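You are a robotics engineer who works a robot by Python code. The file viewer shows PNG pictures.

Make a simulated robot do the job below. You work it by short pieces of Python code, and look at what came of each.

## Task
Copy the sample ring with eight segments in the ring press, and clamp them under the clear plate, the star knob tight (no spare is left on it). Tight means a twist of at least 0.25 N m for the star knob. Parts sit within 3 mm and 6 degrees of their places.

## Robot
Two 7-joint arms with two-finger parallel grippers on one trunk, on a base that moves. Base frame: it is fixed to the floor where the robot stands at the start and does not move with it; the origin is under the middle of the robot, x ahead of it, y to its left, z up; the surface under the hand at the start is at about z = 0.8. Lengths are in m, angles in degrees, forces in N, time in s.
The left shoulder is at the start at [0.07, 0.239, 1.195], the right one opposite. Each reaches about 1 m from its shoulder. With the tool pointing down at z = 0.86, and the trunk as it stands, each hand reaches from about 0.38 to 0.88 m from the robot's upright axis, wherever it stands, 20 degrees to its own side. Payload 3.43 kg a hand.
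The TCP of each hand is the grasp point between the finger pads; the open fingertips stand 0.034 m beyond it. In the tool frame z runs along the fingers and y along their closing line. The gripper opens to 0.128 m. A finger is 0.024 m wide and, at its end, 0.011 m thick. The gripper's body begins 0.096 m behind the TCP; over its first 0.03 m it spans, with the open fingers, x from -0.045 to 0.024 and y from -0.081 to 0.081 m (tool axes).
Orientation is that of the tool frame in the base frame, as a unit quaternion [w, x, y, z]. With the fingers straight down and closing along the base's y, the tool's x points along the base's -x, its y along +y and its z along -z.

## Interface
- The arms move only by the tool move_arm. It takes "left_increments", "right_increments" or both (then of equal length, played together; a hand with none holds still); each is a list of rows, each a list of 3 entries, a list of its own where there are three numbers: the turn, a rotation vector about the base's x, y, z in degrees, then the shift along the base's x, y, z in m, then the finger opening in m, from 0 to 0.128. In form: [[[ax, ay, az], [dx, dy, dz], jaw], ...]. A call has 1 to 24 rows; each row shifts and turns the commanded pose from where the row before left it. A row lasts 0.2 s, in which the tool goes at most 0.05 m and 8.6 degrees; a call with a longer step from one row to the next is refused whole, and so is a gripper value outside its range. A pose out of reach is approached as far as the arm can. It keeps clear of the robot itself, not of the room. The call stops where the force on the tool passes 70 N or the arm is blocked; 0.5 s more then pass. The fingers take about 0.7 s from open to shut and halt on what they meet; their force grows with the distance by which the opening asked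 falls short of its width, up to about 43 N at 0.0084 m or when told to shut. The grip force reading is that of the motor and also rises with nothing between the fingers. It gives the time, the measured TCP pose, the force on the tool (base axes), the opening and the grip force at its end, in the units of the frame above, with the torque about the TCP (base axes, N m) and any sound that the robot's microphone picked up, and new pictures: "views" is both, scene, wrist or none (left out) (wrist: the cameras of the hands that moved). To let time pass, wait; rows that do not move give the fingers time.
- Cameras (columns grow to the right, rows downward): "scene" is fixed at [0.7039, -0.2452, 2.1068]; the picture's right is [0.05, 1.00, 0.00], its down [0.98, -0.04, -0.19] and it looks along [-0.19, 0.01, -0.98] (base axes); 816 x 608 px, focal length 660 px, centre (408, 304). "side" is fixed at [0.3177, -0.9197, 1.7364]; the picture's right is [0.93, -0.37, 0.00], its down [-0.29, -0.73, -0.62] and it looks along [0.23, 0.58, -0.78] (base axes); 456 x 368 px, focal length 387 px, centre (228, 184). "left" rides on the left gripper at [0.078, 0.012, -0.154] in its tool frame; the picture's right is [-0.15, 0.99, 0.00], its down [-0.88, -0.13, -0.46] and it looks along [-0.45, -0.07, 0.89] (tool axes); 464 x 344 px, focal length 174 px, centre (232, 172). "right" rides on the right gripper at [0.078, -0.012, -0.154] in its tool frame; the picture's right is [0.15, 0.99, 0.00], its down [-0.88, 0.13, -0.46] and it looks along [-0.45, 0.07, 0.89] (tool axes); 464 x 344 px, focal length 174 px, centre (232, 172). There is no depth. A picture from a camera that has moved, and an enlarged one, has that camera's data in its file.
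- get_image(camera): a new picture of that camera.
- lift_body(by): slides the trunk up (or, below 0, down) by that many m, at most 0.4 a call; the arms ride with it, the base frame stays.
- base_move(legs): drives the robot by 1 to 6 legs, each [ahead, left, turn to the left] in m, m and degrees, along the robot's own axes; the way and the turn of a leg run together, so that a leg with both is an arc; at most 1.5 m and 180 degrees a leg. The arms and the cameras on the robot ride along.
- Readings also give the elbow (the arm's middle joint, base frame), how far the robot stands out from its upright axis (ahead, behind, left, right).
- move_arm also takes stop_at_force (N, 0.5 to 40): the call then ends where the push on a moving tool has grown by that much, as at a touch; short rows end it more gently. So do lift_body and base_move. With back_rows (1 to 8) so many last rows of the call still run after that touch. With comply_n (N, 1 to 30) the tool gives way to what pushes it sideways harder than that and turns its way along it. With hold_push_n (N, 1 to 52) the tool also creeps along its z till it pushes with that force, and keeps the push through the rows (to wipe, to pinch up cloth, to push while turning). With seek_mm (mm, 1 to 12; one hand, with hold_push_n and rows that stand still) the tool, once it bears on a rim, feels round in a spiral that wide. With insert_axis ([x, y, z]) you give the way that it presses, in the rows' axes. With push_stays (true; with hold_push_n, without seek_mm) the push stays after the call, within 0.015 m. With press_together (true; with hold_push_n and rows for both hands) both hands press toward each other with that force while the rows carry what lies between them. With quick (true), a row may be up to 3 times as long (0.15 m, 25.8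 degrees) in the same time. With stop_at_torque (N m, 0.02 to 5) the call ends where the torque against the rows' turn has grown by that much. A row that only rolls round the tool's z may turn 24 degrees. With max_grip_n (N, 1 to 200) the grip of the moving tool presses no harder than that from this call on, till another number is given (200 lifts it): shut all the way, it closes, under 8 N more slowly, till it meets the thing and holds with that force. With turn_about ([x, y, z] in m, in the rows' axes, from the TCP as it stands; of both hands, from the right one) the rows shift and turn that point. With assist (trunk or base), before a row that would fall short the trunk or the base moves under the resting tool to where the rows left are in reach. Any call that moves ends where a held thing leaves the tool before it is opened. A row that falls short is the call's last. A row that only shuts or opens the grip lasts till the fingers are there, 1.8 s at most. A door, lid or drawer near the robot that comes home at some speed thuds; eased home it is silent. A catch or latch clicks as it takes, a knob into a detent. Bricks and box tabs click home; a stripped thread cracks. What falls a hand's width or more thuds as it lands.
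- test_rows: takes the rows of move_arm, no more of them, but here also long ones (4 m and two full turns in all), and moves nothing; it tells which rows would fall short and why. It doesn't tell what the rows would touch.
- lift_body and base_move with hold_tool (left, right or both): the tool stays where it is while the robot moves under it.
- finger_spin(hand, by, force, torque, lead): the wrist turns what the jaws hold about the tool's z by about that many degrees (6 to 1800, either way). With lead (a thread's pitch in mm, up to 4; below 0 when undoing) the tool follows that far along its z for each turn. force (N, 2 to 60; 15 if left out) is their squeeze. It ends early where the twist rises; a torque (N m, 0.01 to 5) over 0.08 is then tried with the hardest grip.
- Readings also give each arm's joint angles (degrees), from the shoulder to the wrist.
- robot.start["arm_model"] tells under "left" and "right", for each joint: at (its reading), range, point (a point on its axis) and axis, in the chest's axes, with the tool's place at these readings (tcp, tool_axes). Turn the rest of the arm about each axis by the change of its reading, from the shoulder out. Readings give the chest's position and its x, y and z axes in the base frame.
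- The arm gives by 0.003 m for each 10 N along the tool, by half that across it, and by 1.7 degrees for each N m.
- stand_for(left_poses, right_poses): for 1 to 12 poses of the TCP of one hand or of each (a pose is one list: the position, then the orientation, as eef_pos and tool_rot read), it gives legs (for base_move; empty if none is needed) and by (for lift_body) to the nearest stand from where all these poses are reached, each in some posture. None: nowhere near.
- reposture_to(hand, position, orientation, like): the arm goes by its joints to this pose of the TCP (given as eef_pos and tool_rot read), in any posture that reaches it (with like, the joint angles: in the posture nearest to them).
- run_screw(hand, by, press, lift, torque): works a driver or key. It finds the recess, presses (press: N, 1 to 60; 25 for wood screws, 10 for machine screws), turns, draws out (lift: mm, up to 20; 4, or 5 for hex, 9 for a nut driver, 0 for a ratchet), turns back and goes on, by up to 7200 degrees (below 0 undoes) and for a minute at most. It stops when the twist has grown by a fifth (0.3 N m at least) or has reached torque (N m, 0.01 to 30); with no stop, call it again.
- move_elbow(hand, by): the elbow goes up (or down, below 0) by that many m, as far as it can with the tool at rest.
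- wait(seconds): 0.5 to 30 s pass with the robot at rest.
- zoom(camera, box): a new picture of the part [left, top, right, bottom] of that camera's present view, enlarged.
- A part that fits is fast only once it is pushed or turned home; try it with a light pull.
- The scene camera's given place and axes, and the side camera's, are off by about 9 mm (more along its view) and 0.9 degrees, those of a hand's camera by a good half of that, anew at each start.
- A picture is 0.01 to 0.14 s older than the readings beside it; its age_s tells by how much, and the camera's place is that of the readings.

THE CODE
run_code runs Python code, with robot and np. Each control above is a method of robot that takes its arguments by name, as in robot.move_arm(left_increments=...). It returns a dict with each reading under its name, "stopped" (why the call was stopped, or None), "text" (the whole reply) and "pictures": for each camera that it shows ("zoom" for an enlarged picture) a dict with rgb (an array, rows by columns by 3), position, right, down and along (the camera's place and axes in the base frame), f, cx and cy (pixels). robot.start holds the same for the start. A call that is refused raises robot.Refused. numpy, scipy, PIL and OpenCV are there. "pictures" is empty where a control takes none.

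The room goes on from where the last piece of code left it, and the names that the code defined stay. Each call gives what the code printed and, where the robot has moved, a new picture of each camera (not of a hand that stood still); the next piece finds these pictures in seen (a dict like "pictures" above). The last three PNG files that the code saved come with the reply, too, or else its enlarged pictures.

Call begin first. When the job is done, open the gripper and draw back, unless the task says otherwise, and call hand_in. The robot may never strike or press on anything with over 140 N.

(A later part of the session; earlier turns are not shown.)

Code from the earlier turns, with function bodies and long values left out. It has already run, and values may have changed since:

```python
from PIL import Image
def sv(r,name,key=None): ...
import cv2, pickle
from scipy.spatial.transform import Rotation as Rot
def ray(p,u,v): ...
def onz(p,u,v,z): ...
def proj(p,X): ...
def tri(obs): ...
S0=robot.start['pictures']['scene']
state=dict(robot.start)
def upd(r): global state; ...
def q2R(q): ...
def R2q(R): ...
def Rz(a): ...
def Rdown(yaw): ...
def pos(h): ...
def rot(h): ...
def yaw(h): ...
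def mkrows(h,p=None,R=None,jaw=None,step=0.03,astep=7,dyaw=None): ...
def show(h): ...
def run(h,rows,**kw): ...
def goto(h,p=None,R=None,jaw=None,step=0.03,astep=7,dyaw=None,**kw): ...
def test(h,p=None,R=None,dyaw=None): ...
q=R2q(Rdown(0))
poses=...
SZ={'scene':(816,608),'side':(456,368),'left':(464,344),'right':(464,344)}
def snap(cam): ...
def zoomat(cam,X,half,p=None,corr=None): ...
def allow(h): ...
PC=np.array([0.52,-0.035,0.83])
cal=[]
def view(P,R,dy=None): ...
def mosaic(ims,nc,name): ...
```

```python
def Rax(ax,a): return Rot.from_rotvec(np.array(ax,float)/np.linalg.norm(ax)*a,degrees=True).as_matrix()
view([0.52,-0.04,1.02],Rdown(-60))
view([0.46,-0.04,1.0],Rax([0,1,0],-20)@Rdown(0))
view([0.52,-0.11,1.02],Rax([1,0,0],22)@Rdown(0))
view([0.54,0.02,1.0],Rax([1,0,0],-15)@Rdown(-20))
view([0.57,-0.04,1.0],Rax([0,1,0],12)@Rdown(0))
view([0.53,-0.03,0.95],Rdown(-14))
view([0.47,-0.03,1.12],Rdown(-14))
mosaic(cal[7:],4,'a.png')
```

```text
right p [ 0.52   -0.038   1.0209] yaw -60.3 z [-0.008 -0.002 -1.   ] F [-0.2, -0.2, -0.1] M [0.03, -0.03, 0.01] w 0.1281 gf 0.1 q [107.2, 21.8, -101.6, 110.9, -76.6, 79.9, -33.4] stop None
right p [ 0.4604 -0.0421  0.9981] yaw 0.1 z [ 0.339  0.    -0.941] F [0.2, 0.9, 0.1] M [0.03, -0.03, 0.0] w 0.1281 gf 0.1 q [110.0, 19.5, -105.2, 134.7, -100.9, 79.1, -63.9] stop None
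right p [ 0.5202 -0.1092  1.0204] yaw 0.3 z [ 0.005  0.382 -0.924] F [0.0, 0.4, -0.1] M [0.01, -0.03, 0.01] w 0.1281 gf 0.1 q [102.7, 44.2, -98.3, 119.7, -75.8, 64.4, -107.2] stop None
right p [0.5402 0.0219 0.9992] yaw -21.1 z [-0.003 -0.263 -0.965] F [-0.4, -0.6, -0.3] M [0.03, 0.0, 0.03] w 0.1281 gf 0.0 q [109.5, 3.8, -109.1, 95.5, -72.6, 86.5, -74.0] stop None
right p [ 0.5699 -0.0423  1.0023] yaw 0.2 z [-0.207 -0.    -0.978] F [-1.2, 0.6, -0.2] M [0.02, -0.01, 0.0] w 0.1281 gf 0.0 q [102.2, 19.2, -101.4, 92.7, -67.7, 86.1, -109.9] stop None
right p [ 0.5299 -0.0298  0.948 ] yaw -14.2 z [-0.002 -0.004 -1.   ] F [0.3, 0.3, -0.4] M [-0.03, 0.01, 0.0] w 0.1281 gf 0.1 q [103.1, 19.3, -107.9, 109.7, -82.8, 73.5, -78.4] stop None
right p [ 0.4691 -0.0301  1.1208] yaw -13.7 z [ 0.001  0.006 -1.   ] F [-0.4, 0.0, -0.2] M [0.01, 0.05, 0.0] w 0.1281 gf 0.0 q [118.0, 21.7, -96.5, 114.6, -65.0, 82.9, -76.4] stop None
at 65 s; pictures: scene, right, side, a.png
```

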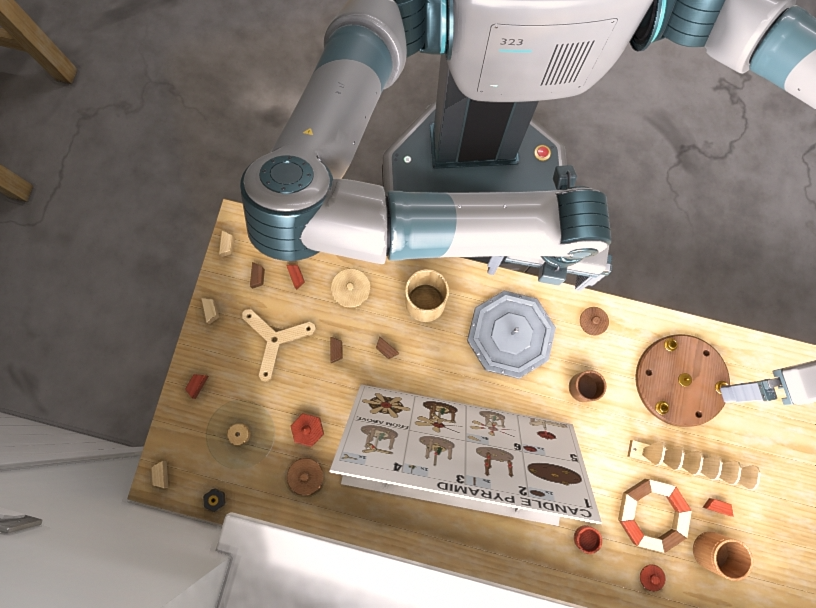

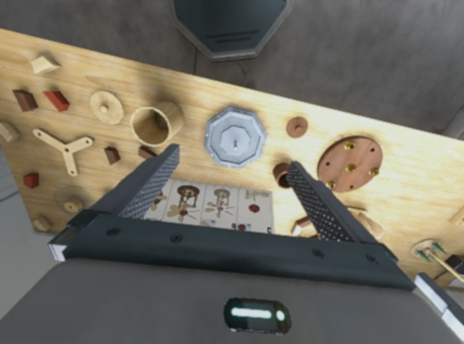

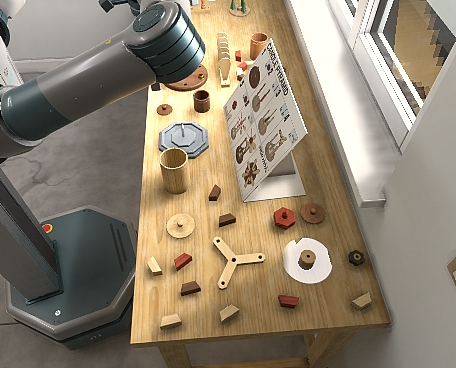

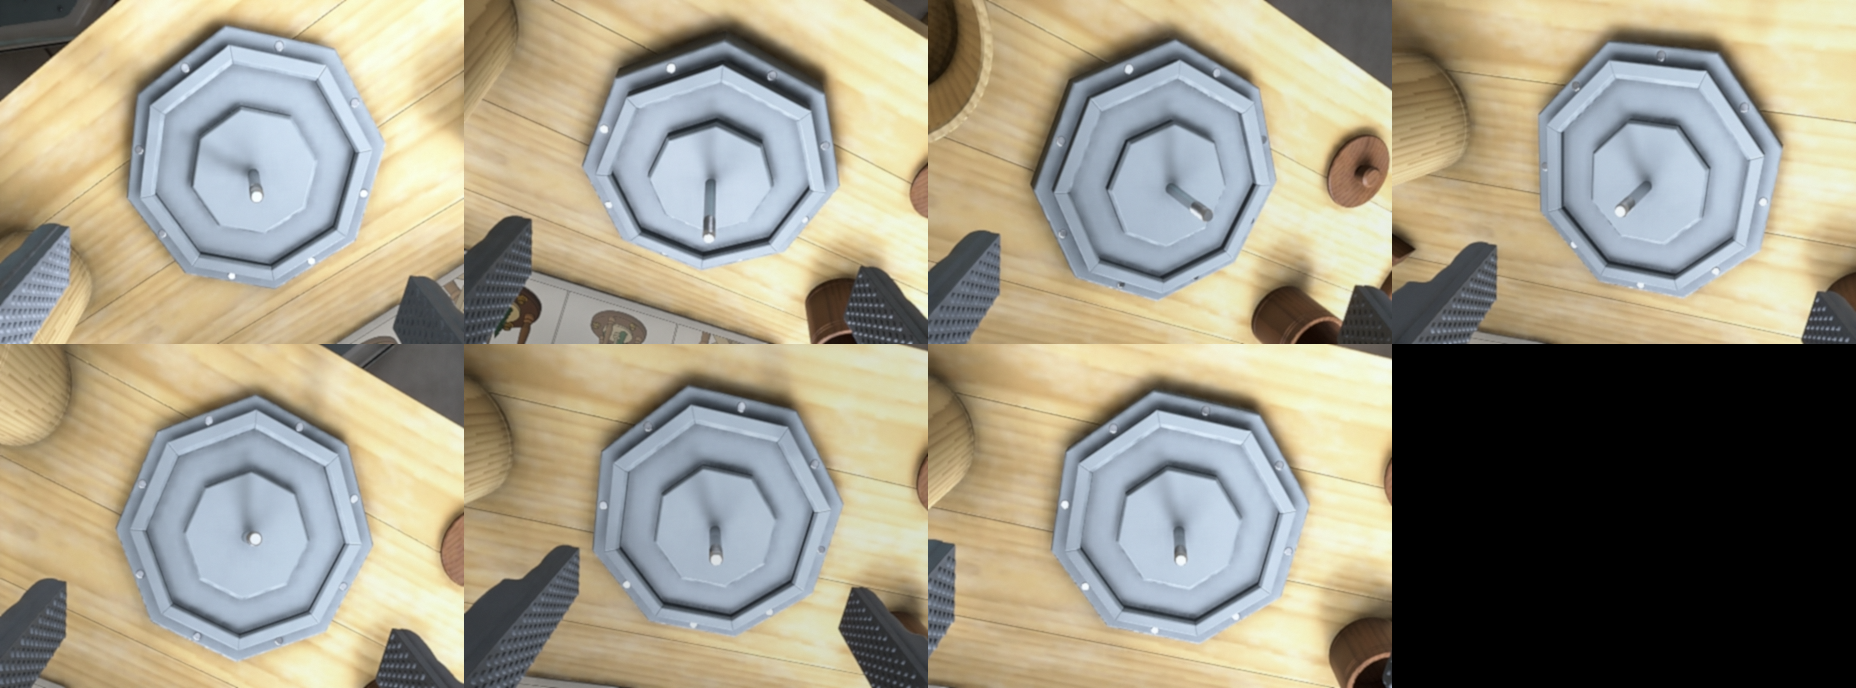

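```python
from scipy.optimize import least_squares
from scipy.ndimage import map_coordinates, gaussian_filter
MOUNT={'right':np.zeros(6),'left':np.zeros(6),'scene':np.zeros(6),'side':np.zeros(6)}
def camR(p):
    Rc=np.stack([p['right'],p['down'],p['along']],1); u,_,vt=np.linalg.svd(Rc); return u@vt
def cc(p,m=None):
    m=MOUNT[p.get('cam','right')] if m is None else m
    if '_R' not in p: p['_R']=camR(p)
    Rc=p['_R']; R2=Rc@Rot.from_rotvec(m[3:6]).as_matrix()
    o=dict(p); o.pop('_R'); o['position']=np.array(p['position'])+Rc@m[:3]; o['right'],o['down'],o['along']=R2.T
    o['cx']=p['cx']+PXO; o['cy']=p['cy']+PXO
    return o
PXO=-0.5  # array index coords: pixel centres at integers
def octv(c,th,ap,z):
    a=np.radians(th+22.5+45*np.arange(8)); r=ap/np.cos(np.pi/8)
    return np.stack([c[0]+r*np.cos(a),c[1]+r*np.sin(a),np.full(8,z)],1)
def loop(V): return [(V[i-1],V[i]) for i in range(len(V))]
def draw(p,edges,scale=2,col=(0,255,0),base=None):
    im=cv2.resize(p['rgb'],None,fx=scale,fy=scale,interpolation=cv2.INTER_CUBIC) if base is None else base
    for A,B in edges:
        a=(proj(p,A)+.5)*scale-.5;b=(proj(p,B)+.5)*scale-.5
        cv2.line(im,tuple(np.round(a*16).astype(int).tolist()),tuple(np.round(b*16).astype(int).tolist()),col,1,cv2.LINE_AA,4)
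    return im
def feat(p,kind):
    k='_f'+kind
    if k not in p:
        im=p['rgb'].astype(float)
        if kind=='blue': f=((im[...,2]-im[...,0]))[...,None]
        elif kind=='lum': f=im.mean(2)[...,None]
        else: f=im
        p[k]=np.stack([gaussian_filter(f[...,i],0.8) for i in range(f.shape[2])],-1)
    return p[k]
def search(F,a,b,k,ns=8,sign=0,t0=0.15):
    # returns points of strongest gradient along the normal, and strengths
    t=np.linspace(t0,1-t0,ns);d=b-a;L=np.linalg.norm(d);d=d/L;n=np.array([-d[1],d[0]])
    s=np.arange(-k-1,k+1.01,0.5); w=np.linspace(-1,1,3)*L*(1-2*t0)/ns/3
    P=a+t[:,None,None,None]*L*d+s[None,:,None,None]*n+w[None,None,:,None]*d
    ok=(P[...,0].min((1,2))>0)&(P[...,0].max((1,2))<F.shape[1]-1)&(P[...,1].min((1,2))>0)&(P[...,1].max((1,2))<F.shape[0]-1)
    V=np.stack([map_coordinates(F[...,i],[P[...,1],P[...,0]],order=1,mode='nearest').mean(2) for i in range(F.shape[2])],-1)
    G=V[:,2:]-V[:,:-2]
    g=np.linalg.norm(G,axis=-1) if sign==0 else sign*G[...,0]
    ss=s[1:-1];out=[]
    for i in range(ns):
        j=np.argmax(g[i])
        if not ok[i] or j==0 or j==len(ss)-1: continue
        den=g[i,j-1]-2*g[i,j]+g[i,j+1]; off=0.5*(g[i,j-1]-g[i,j+1])/den if den<0 else 0
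        out.append((a+t[i]*L*d+(ss[j]+off*0.5)*n,g[i,j],t[i]))
    return out
def ldist(a,b,P):
    d=b-a;d=d/np.linalg.norm(d);return (P-a)@np.array([-d[1],d[0]])
for p in cal: p['cam']='right'
# silhouette edges of base: top edge if face hidden else bottom edge
def base_edges(x,pc):
    c=x[:2];th=x[2];ap,z1,z0=x[3:6]
    T=octv(c,th,ap,z1);B=octv(c,th,ap,z0);E=[]
    for i in range(8):
        n=np.array([np.cos(np.radians(th+45*i)),np.sin(np.radians(th+45*i))])
        vis=(pc['position'][:2]-c)@n>ap
        E.append(None if vis else (T[i-1],T[i]))
    return E
x=np.array([0.52,-0.033,-14,0.083,0.825,0.81]);m=np.zeros(6)
for it,k in enumerate([25,15,8,4,3]):
    obs=[]
    for vi,p in enumerate(cal):
        pc=cc(p,m)
        for i,e in enumerate(base_edges(x,pc)):
            if e is None: continue
            a,b=proj(pc,e[0]),proj(pc,e[1]);cen=proj(pc,[x[0],x[1],x[4]])
            sg=np.sign(ldist(a,b,cen))
            pts=[o[0] for o in search(feat(p,'blue'),a,b,k,sign=sg) if o[1]>8]
            if pts: obs.append((vi,i,np.array(pts)))
    def res(v):
        pcs=[cc(p,v[5:]) for p in cal];T=octv(v[:2],v[2],v[3],v[4]);U=[proj(pc,T) for pc in pcs]
        return np.concatenate([ldist(U[vi][i-1],U[vi][i],P) for vi,i,P in obs]+[v[5:8]/0.004*0.5,v[8:]/0.008*0.5])
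    s=least_squares(res,np.r_[x[:5],m],loss='soft_l1',f_scale=1.0,x_scale=[.001,.001,1,.001,.001]+[.001]*3+[.003]*3)
    x[:5]=s.x[:5];m=s.x[5:];print(k,x,m[:3]*1000,np.degrees(m[3:]),np.sqrt(np.mean(s.fun**2)),np.median(abs(s.fun)))
mosaic([draw(cc(p,m),loop(octv(x[:2],x[2],x[3],x[4])),1) for p in cal],4,'a.png')
```

```text
25 [  0.5266  -0.0276 -17.3686   0.0819   0.8118   0.81  ] [-2.6501 -5.049  -2.407 ] [ 0.0897 -0.1809 -0.0423] 1.0246161588599185 0.42898621492646527
15 [  0.5267  -0.0274 -17.5332   0.0821   0.812    0.81  ] [-3.2873 -5.7082 -3.8602] [-0.0547 -0.0986  0.0236] 0.6038365648546935 0.34573456470344766
8 [  0.5267  -0.0274 -17.5368   0.0821   0.812    0.81  ] [-3.2982 -5.7283 -3.899 ] [-0.0578 -0.0959  0.0208] 0.6046501021931898 0.3469216453056707
4 [  0.5267  -0.0274 -17.5368   0.0821   0.812    0.81  ] [-3.2978 -5.7274 -3.9008] [-0.0577 -0.0961  0.0211] 0.6049314397116348 0.3472877702913291
3 [  0.5267  -0.0274 -17.5368   0.0821   0.812    0.81  ] [-3.2979 -5.7274 -3.9006] [-0.0577 -0.0961  0.0211] 0.604919974954656 0.3472691638565998
at 65 s; pictures: a.png
```

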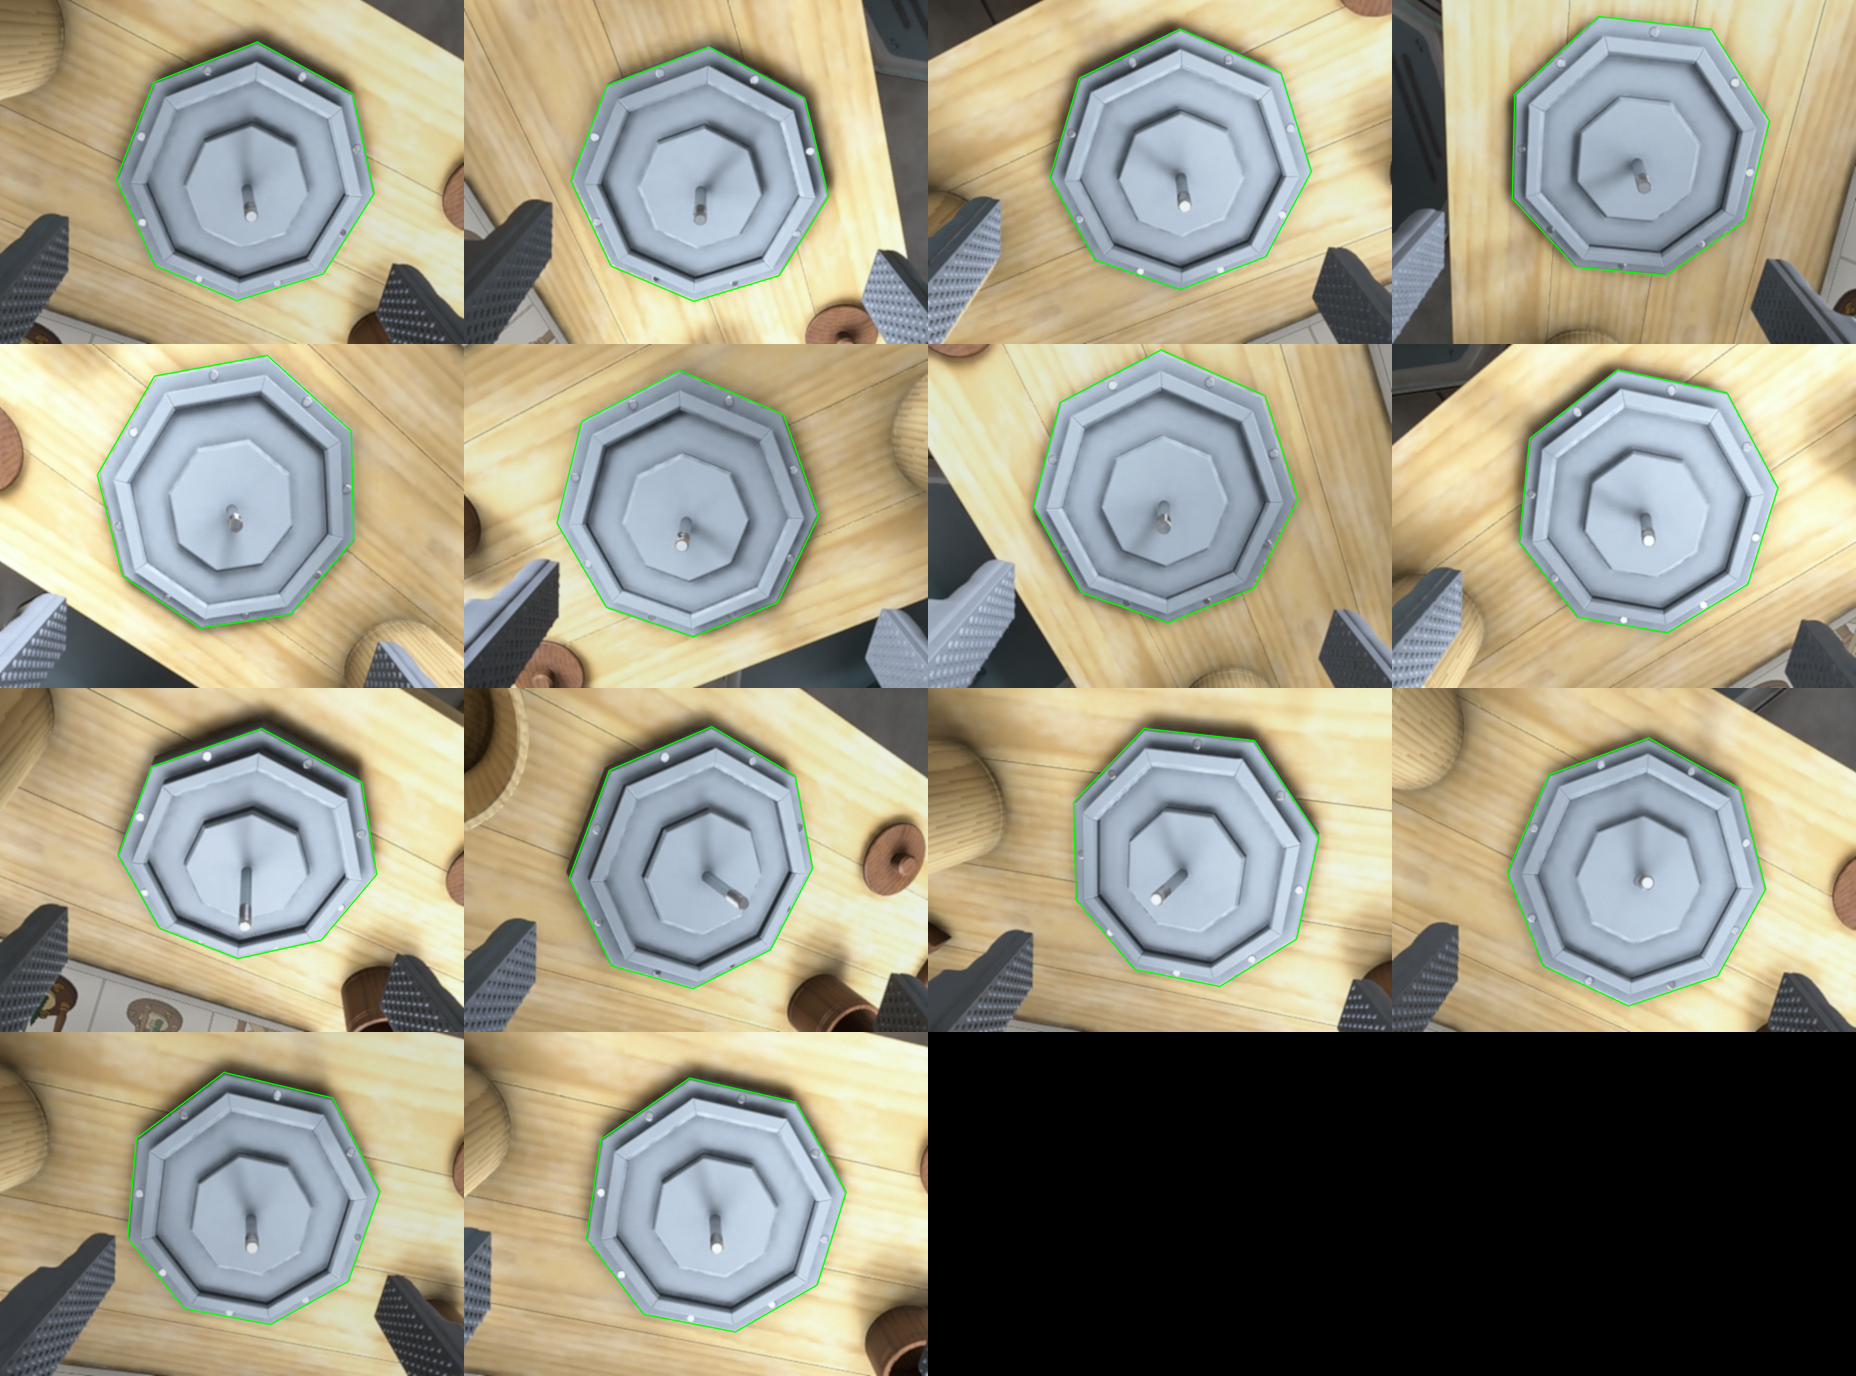

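```python
MOUNT['right']=m.copy();PX=x.copy()
C=[cc(p) for p in cal]
print('rod top',tri([(C[0],250.5,215.5),(C[2],720.5-464,205),(C[7],257,196),(C[8],709-464,237),(C[9],1207-928,214.5),(C[10],1620-1392,211),(C[11],255,538-344),(C[12],715.5-464,560-344)]))
# radial profile sweep: for (apothem,z) score the edge strength over all views
aps=np.arange(0.032,0.080,0.0002);zs=np.arange(0.804,0.832,0.0004)
Sc=np.zeros((len(zs),len(aps)))
for p,pc in zip(cal,C):
    F=feat(p,'lum')[...,0]
    for i in range(8):
        a=np.radians(PX[2]+45*i);n=np.array([np.cos(a),np.sin(a),0]);t=np.array([-n[1],n[0],0])
        V=0
        for s_ in (-.3,-.2,-.1,.1,.2,.3):
            P=np.array([PX[0],PX[1],0])+aps[None,:,None]*(n+s_*t)+zs[:,None,None]*np.array([0,0,1])
            U=proj(pc,P);V=V+map_coordinates(F,[U[...,1],U[...,0]],order=1)
        Sc+=np.sqrt(np.abs(np.gradient(V/6,axis=1)))
import matplotlib; matplotlib.use('Agg'); import matplotlib.pyplot as plt
plt.figure(figsize=(12,7));plt.imshow(Sc,extent=[aps[0]*1e3,aps[-1]*1e3,zs[0]*1e3,zs[-1]*1e3],origin='lower');plt.xticks(range(32,80,2));plt.yticks(range(804,832,2));plt.tight_layout();plt.savefig('a.png');plt.close()
Image.fromarray(cv2.resize(cal[8]['rgb'][10:290,100:400],None,fx=3.5,fy=3.5,interpolation=cv2.INTER_CUBIC)).save('b.png')
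```

```text
rod top (array([ 0.5262, -0.0274,  0.8777]), [array([0.4, 0.5]), array([-1. ,  0.1]), array([-0.9,  0.6]), array([0.7, 0.4]), array([-0. ,  0.3]), array([0.7, 0. ]), array([0. , 1.1]), array([-0.2, -1.4])])
Traceback (most recent call last):
  File "code13", line 17, in <module>
    import matplotlib; matplotlib.use('Agg'); import matplotlib.pyplot as plt
    ^^^^^^^^^^^^^^^^^
ModuleNotFoundError: No module named 'matplotlib'
at 65 s; pictures: none, as the robot has not moved
```

```python
im=((Sc-Sc.min())/(Sc.max()-Sc.min())*255).astype(np.uint8)[::-1]
im=cv2.applyColorMap(cv2.resize(im,None,fx=5,fy=10,interpolation=cv2.INTER_LINEAR),cv2.COLORMAP_VIRIDIS)[...,::-1].copy()
for a in range(32,80,2):
    u=int((a/1e3-aps[0])/0.0002*5+2);cv2.line(im,(u,im.shape[0]-10),(u,im.shape[0]),(255,255,255));cv2.putText(im,str(a),(u-10,im.shape[0]-14),0,0.45,(255,255,255))
for z in range(804,832,2):
    v=im.shape[0]-int((z/1e3-zs[0])/0.0004*10+5);cv2.line(im,(0,v),(10,v),(255,255,255));cv2.putText(im,str(z),(12,v+4),0,0.45,(255,255,255))
Image.fromarray(im).save('a.png')
from scipy.ndimage import maximum_filter
for i,j in zip(*np.where((maximum_filter(Sc,(11,9))==Sc))): print('ap %.1f z %.1f s %.0f'%(aps[j]*1e3,zs[i]*1e3,Sc[i,j]))
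Image.fromarray(cv2.resize(cal[8]['rgb'][10:290,100:400],None,fx=3.5,fy=3.5,interpolation=cv2.INTER_CUBIC)).save('b.png')
sv(robot.zoom(camera='side',box=[146,106,222,167]),'c.png');
```

```text
ap 72.0 z 804.0 s 150
ap 74.6 z 804.0 s 135
ap 59.8 z 810.8 s 152
ap 63.2 z 811.6 s 212
ap 32.0 z 817.6 s 25
ap 60.4 z 818.0 s 177
ap 63.2 z 818.4 s 245
ap 79.8 z 818.4 s 122
ap 38.2 z 820.4 s 224
ap 72.2 z 820.4 s 247
ap 76.4 z 820.8 s 132
ap 42.0 z 821.2 s 136
ap 75.0 z 823.6 s 133
ap 79.8 z 824.0 s 125
ap 59.0 z 827.2 s 187
ap 76.0 z 828.4 s 135
ap 79.2 z 829.6 s 125
at 65 s; pictures: a.png, b.png, c.png
```

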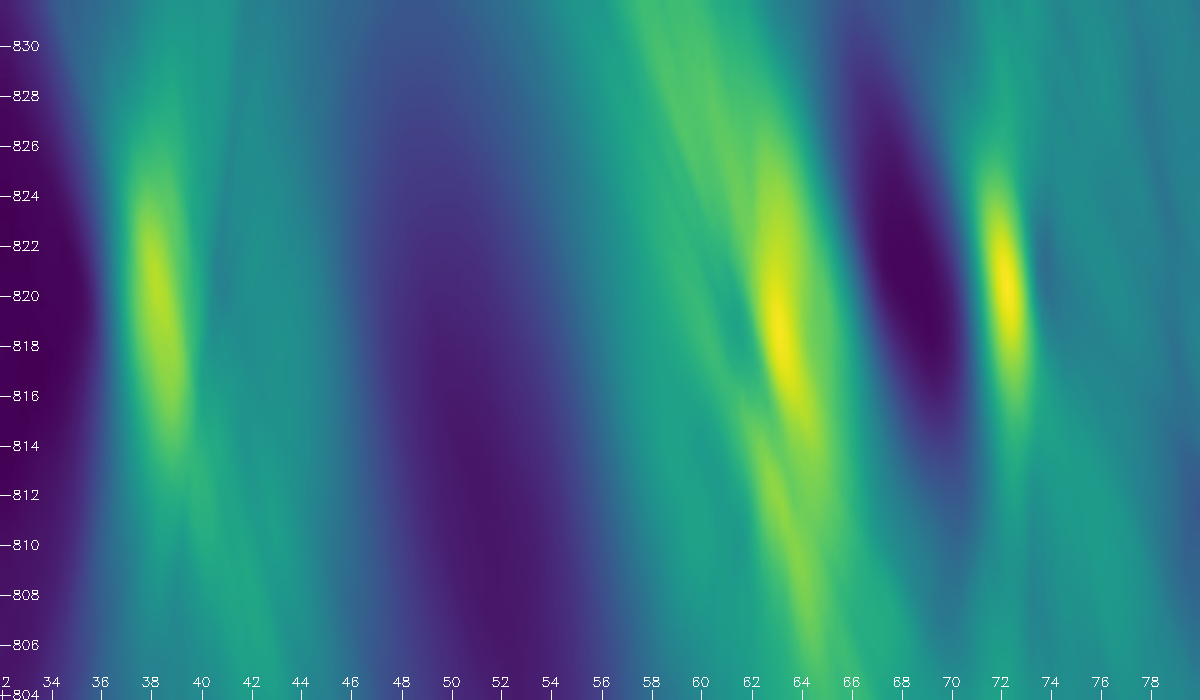

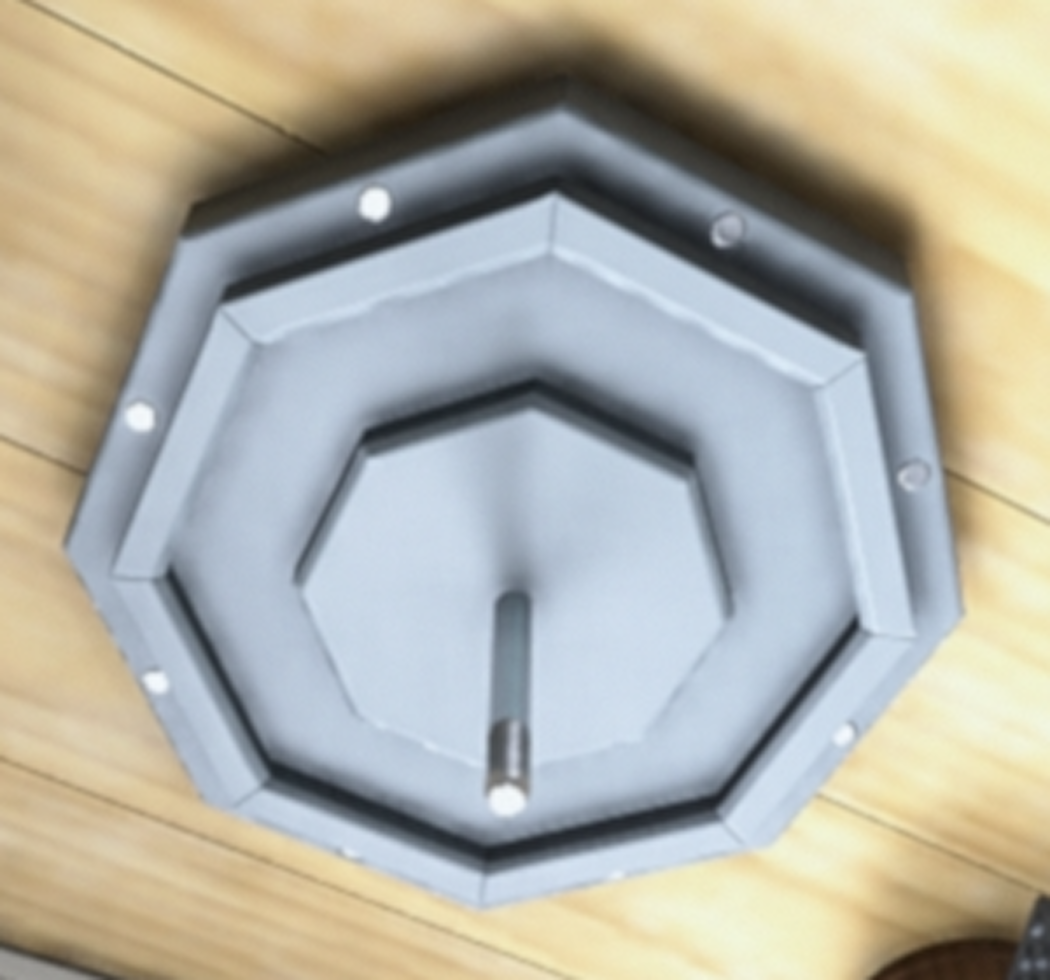

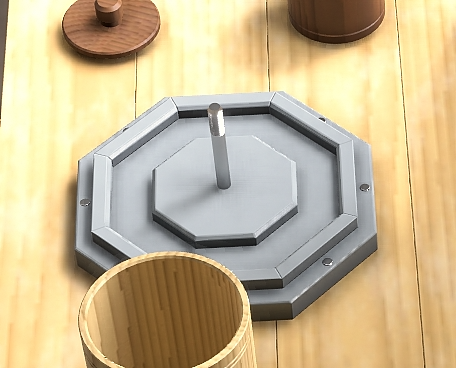

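```python
ZT=0.800
off=np.array([0.003,0.011,0])
seg0={n:onz(S0,u,v,0.81)+off for n,(u,v) in dict(L1=(226,243),L2=(301,240),L3=(210,310),L4=(160,473),B1=(257,274),B2=(336,348),B3=(387,346),R1=(295,275),R2=(196,385)).items()}
pics={n:[] for n in seg0}
def look(names,half=0.045):
    upd(robot.wait(seconds=0.5)); p=snap('right'); p['cam']='right'
    for n in names: pics[n].append(zoomat('right',seg0[n],half,p,cc))
goto('right',[0.50,-0.33,1.08],Rdown(-30))
goto('right',[0.53,-0.33,0.98],Rdown(-30));show('right');look(['B2','B3','R1','L2'])
goto('right',[0.40,-0.52,0.98],Rdown(-45));show('right');look(['L1','L2','B1','R1','B2'])
goto('right',[0.54,-0.62,0.98],Rdown(-60));show('right');look(['L3','R2','B1','L1'])
mosaic([p for n in pics for p in pics[n]],4,'a.png')
print({n:len(v) for n,v in pics.items()})
```

```text
right p [ 0.5311 -0.33    0.9804] yaw -29.9 z [-0.001  0.002 -1.   ] F [0.3, -0.3, 0.8] M [0.02, 0.02, 0.0] w 0.1281 gf 0.0 q [107.4, 58.7, -109.2, 116.4, -83.9, 82.0, -94.3] stop None
right p [ 0.3985 -0.5196  0.9778] yaw -45.3 z [ 0.003  0.003 -1.   ] F [0.1, -0.1, 0.6] M [0.0, 0.01, -0.02] w 0.1281 gf 0.0 q [109.2, 91.6, -105.5, 123.2, -88.5, 93.0, -103.0] stop None
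right p [ 0.5417 -0.6194  0.9819] yaw -59.7 z [-0.003 -0.005 -1.   ] F [0.7, 0.0, 0.2] M [0.05, 0.02, -0.01] w 0.1281 gf 0.0 q [105.2, 76.2, -106.6, 87.5, -86.7, 88.3, -109.5] stop None
{'L1': 2, 'L2': 2, 'L3': 1, 'L4': 0, 'B1': 2, 'B2': 2, 'B3': 1, 'R1': 2, 'R2': 1}
at 76 s; pictures: scene, right, side, a.png
```

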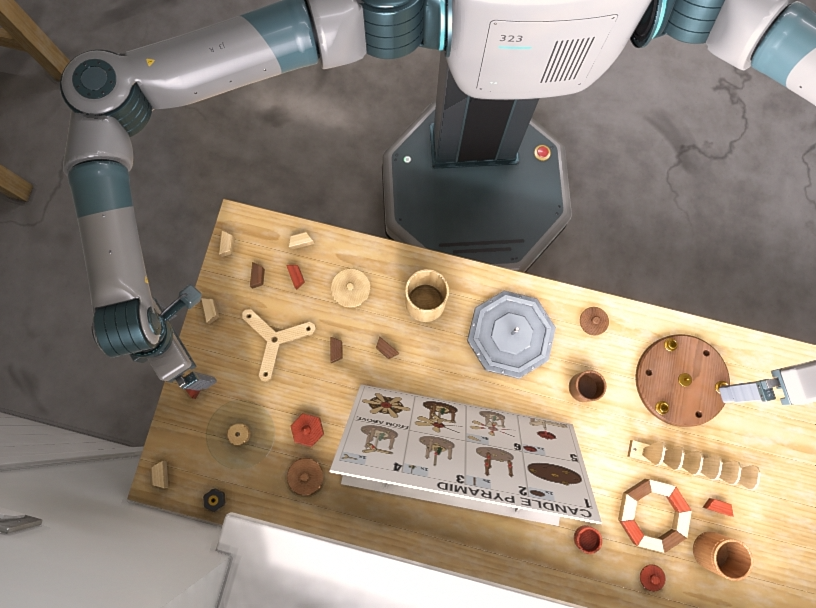

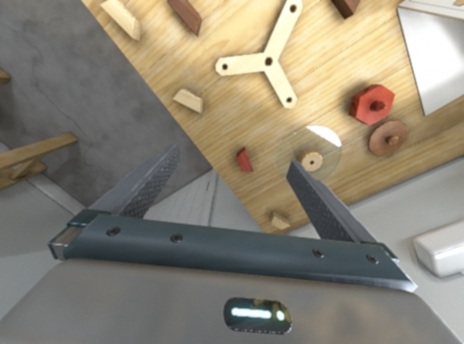

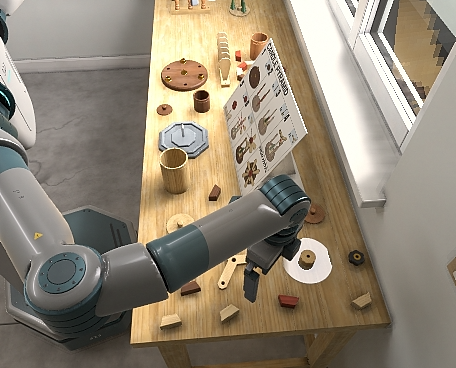

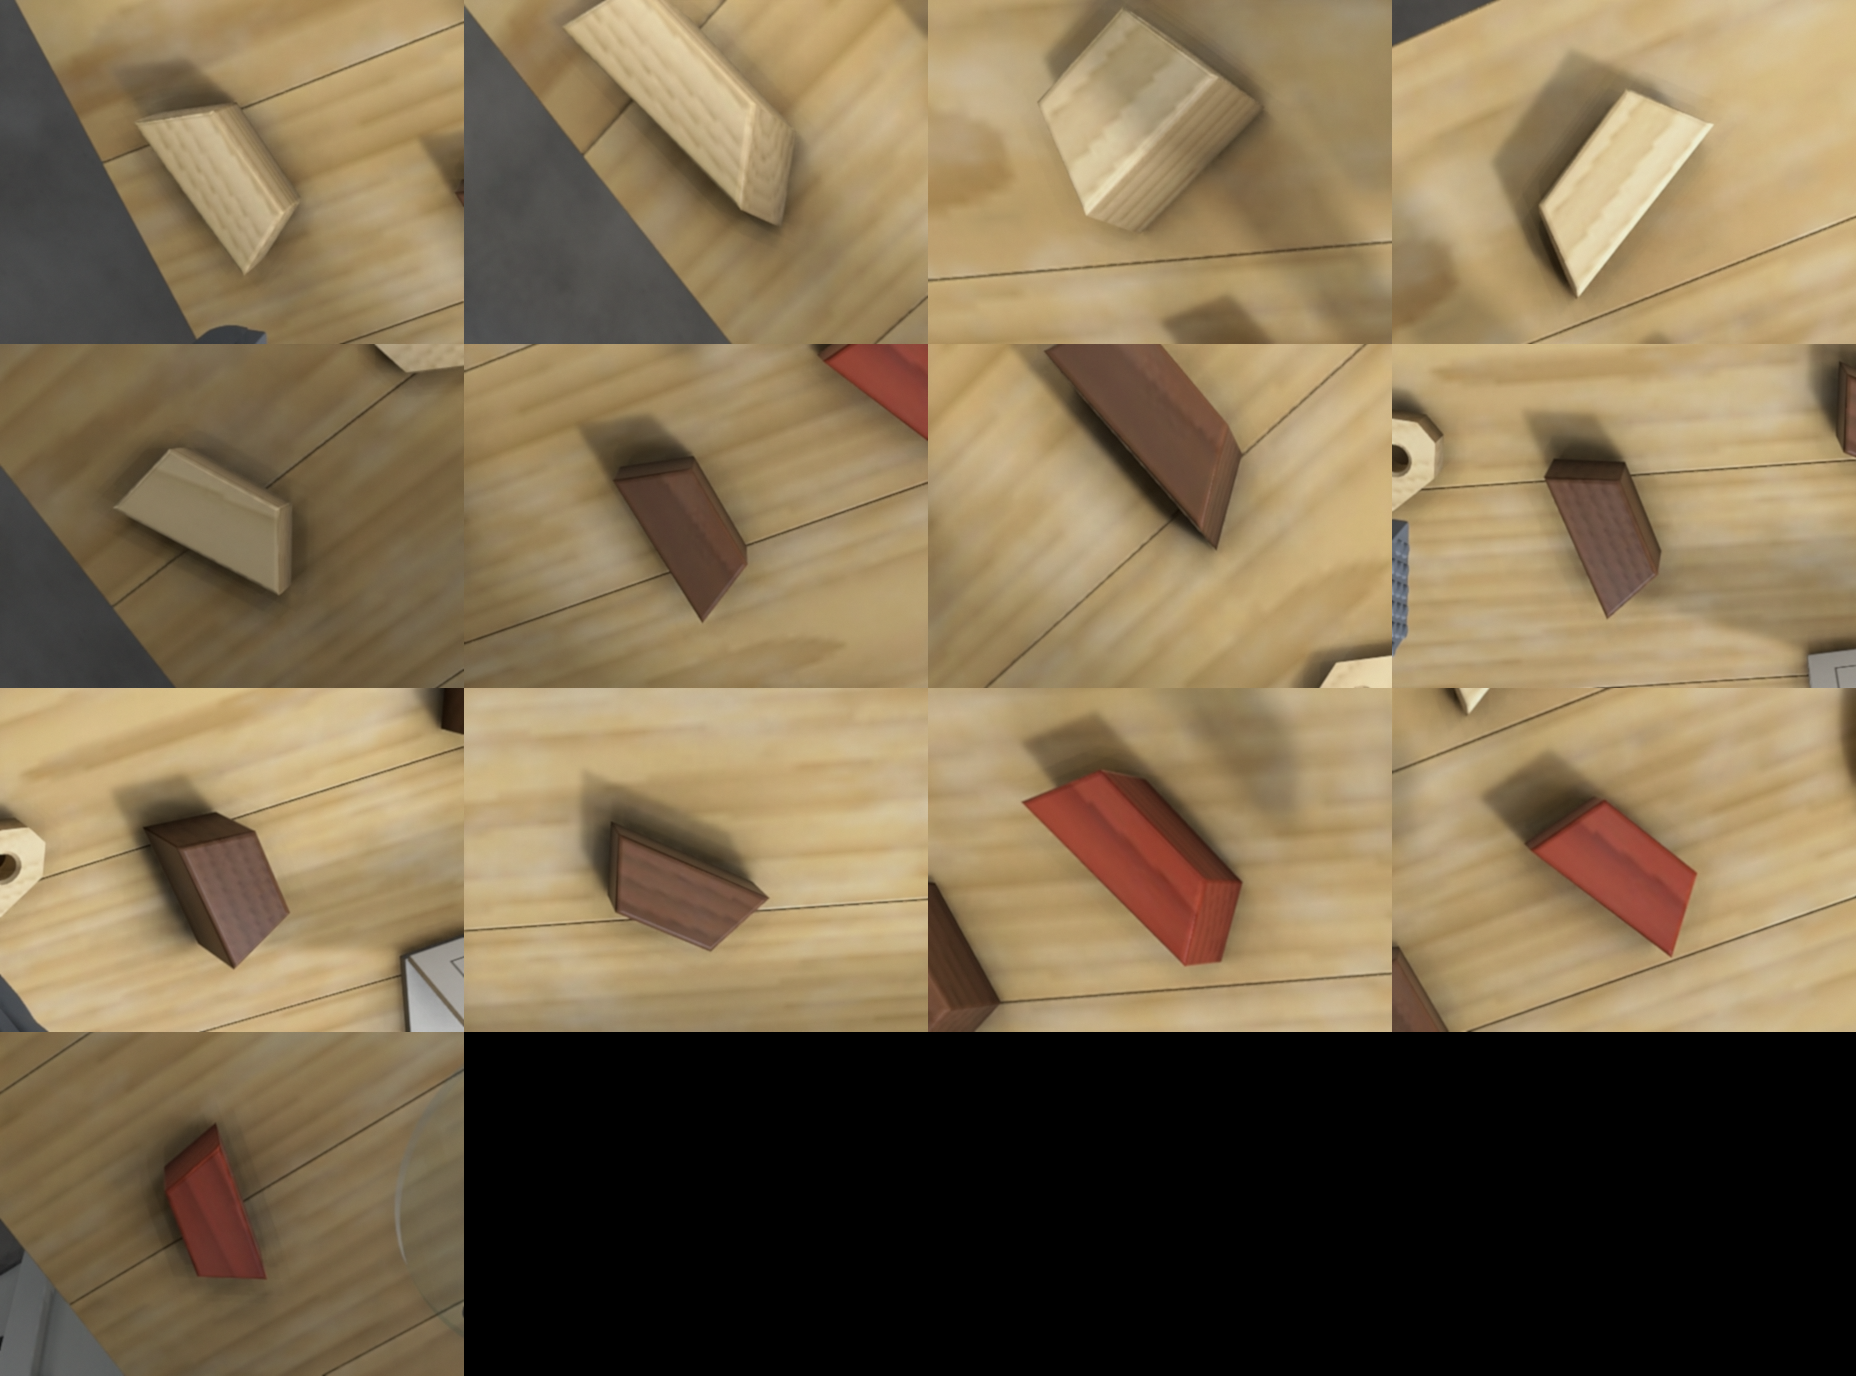

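```python
DIM=np.array([0.0425,0.022,0.020])  # mid length, width, height
def segV(x,dim=None,z0=None):
    dim=DIM if dim is None else dim; z0=ZT if z0 is None else z0
    Lm,w,h=dim[:3];k=np.tan(np.pi/8)*w/2
    loc=np.array([[w/2,-Lm/2-k],[w/2,Lm/2+k],[-w/2,Lm/2-k],[-w/2,-Lm/2+k]])
    a=np.radians(x[2]);R=np.array([[np.cos(a),-np.sin(a)],[np.sin(a),np.cos(a)]])
    P=loc@R.T+x[:2]
    return np.r_[np.c_[P,np.full(4,z0+h)],np.c_[P,np.full(4,z0)]]
def segE(V,cam,sil=False):
    vis=[]
    for i in range(4):
        d=V[(i+1)%4]-V[i];n=np.array([d[1],-d[0],0]);n/=np.linalg.norm(n);vis.append((cam-V[i])@n>0)
    E=[]
    for i in range(4):
        j=(i+1)%4
        if not(sil and vis[i]): E.append((i,j))
        if vis[i]: E.append((i+4,j+4))
        if (vis[i]!=vis[i-1]) or (vis[i] and not sil): E.append((i,i+4))
    return E
def gmap(p):
    if '_g' not in p:
        F=feat(p,'rgb');p['_g']=[np.stack([gaussian_filter(F[...,i],1.5,order=o) for i in range(3)],-1) for o in((0,1),(1,0))]
    return p['_g']
def segscore(p,pc,V):
    gx,gy=gmap(p);U=proj(pc,V);s=0;H,W=gx.shape[:2]
    for i,j in segE(V,pc['position']):
        d=U[j]-U[i];L=np.linalg.norm(d)
        if L<8: continue
        P=np.round(U[i]+np.linspace(.05,.95,10)[:,None]*d).astype(int);P=np.clip(P,0,[W-1,H-1]);n=np.array([-d[1],d[0]])/L
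        s+=np.sqrt(np.linalg.norm(gx[P[:,1],P[:,0]]*n[0]+gy[P[:,1],P[:,0]]*n[1],axis=1)).mean()*L
    return s
def seginit(ps,c0,th=None,rng=0.008,z0=None):
    pcs=[cc(p) for p in ps];best=(-1,)
    for t in (np.arange(0,360,6) if th is None else th):
        for dx in np.arange(-rng,rng+1e-4,0.0016):
            for dy in np.arange(-rng,rng+1e-4,0.0016):
                x=np.array([c0[0]+dx,c0[1]+dy,t]);V=segV(x,None,z0);s=sum(segscore(p,pc,V) for p,pc in zip(ps,pcs))
                if s>best[0]: best=(s,x)
    return best[1]
def segfit(ps,x,free=False,z0=None,ks=(8,5,3,2),sil=False,dim=None):
    pcs=[cc(p) for p in ps];dim=(DIM if dim is None else dim).copy();x=np.array(x,float)
    for k in ks:
        V=segV(x,dim,z0);obs=[]
        for vi,(p,pc) in enumerate(zip(ps,pcs)):
            U=proj(pc,V)
            for i,j in segE(V,pc['position'],sil):
                L=np.linalg.norm(U[i]-U[j])
                if L<12: continue
                o=search(feat(p,'rgb'),U[i],U[j],k,ns=max(2,int(L/12)))
                if o: obs.append((vi,i,j,np.array([a[0] for a in o]),np.minimum(1,np.array([a[1] for a in o])/15)*(0.5 if i>=4 else 1)))
        def res(v):
            V=segV(v[:3],v[3:6] if free else dim,z0);U=[proj(pc,V) for pc in pcs]
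            return np.concatenate([ldist(U[vi][i],U[vi][j],P)*w for vi,i,j,P,w in obs])
        s=least_squares(res,np.r_[x,dim] if free else x,loss='cauchy',f_scale=1.0,x_scale=[.001,.001,1]+([.001]*3 if free else []))
        x=s.x[:3]
        if free: dim=s.x[3:6]
    return x,dim,np.median(abs(s.fun))
def segdraw(p,x,dim=None,z0=None,scale=1):
    pc=cc(p);V=segV(x,dim,z0);return draw(pc,[(V[i],V[j]) for i,j in segE(V,pc['position'])],scale)
SEG={};ims=[]
for n in pics:
    if not pics[n]: continue
    x0=seginit(pics[n],seg0[n]);x,d,e=segfit(pics[n],x0,free=True);SEG[n]=x
    print(n,x0,x,d*1000,e);ims+=[segdraw(p,x,d) for p in pics[n]]
mosaic(ims,4,'a.png')
```

```text
L1 [  0.3103  -0.5862 264.    ] [  0.3123  -0.5865 262.5737] [41.2335 21.0907 22.2598] 0.2406917324357421
L2 [ 0.3125 -0.4397 12.    ] [ 0.3123 -0.4381 11.6598] [41.1211 21.1347 24.4603] 0.21635267032515865
L3 [  0.4448  -0.6204 282.    ] [  0.4453  -0.6199 281.4375] [40.9123 21.2988 23.7704] 0.16905531630953985
B1 [  0.3814  -0.5263 264.    ] [  0.3815  -0.5265 263.3337] [39.7906 22.1365 19.9395] 0.3649576792578554
B2 [  0.5407  -0.3754 270.    ] [  0.5393  -0.3753 268.2927] [40.6446 21.0223 23.0974] 0.252786140633401
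B3 [  0.5429  -0.2761 138.    ] [  0.5484  -0.2765 136.6798] [42.7958 22.1882  6.1035] 0.08911095422445346
R1 [  0.3854  -0.4497 288.    ] [  0.3856  -0.4498 288.7118] [40.9226 21.5003 20.7115] 0.2772262406630182
R2 [ 0.593  -0.6508 60.    ] [ 0.5922 -0.6496 58.9966] [41.6417 21.1514 22.6479] 0.1743831516106257
at 76 s; pictures: a.png
```

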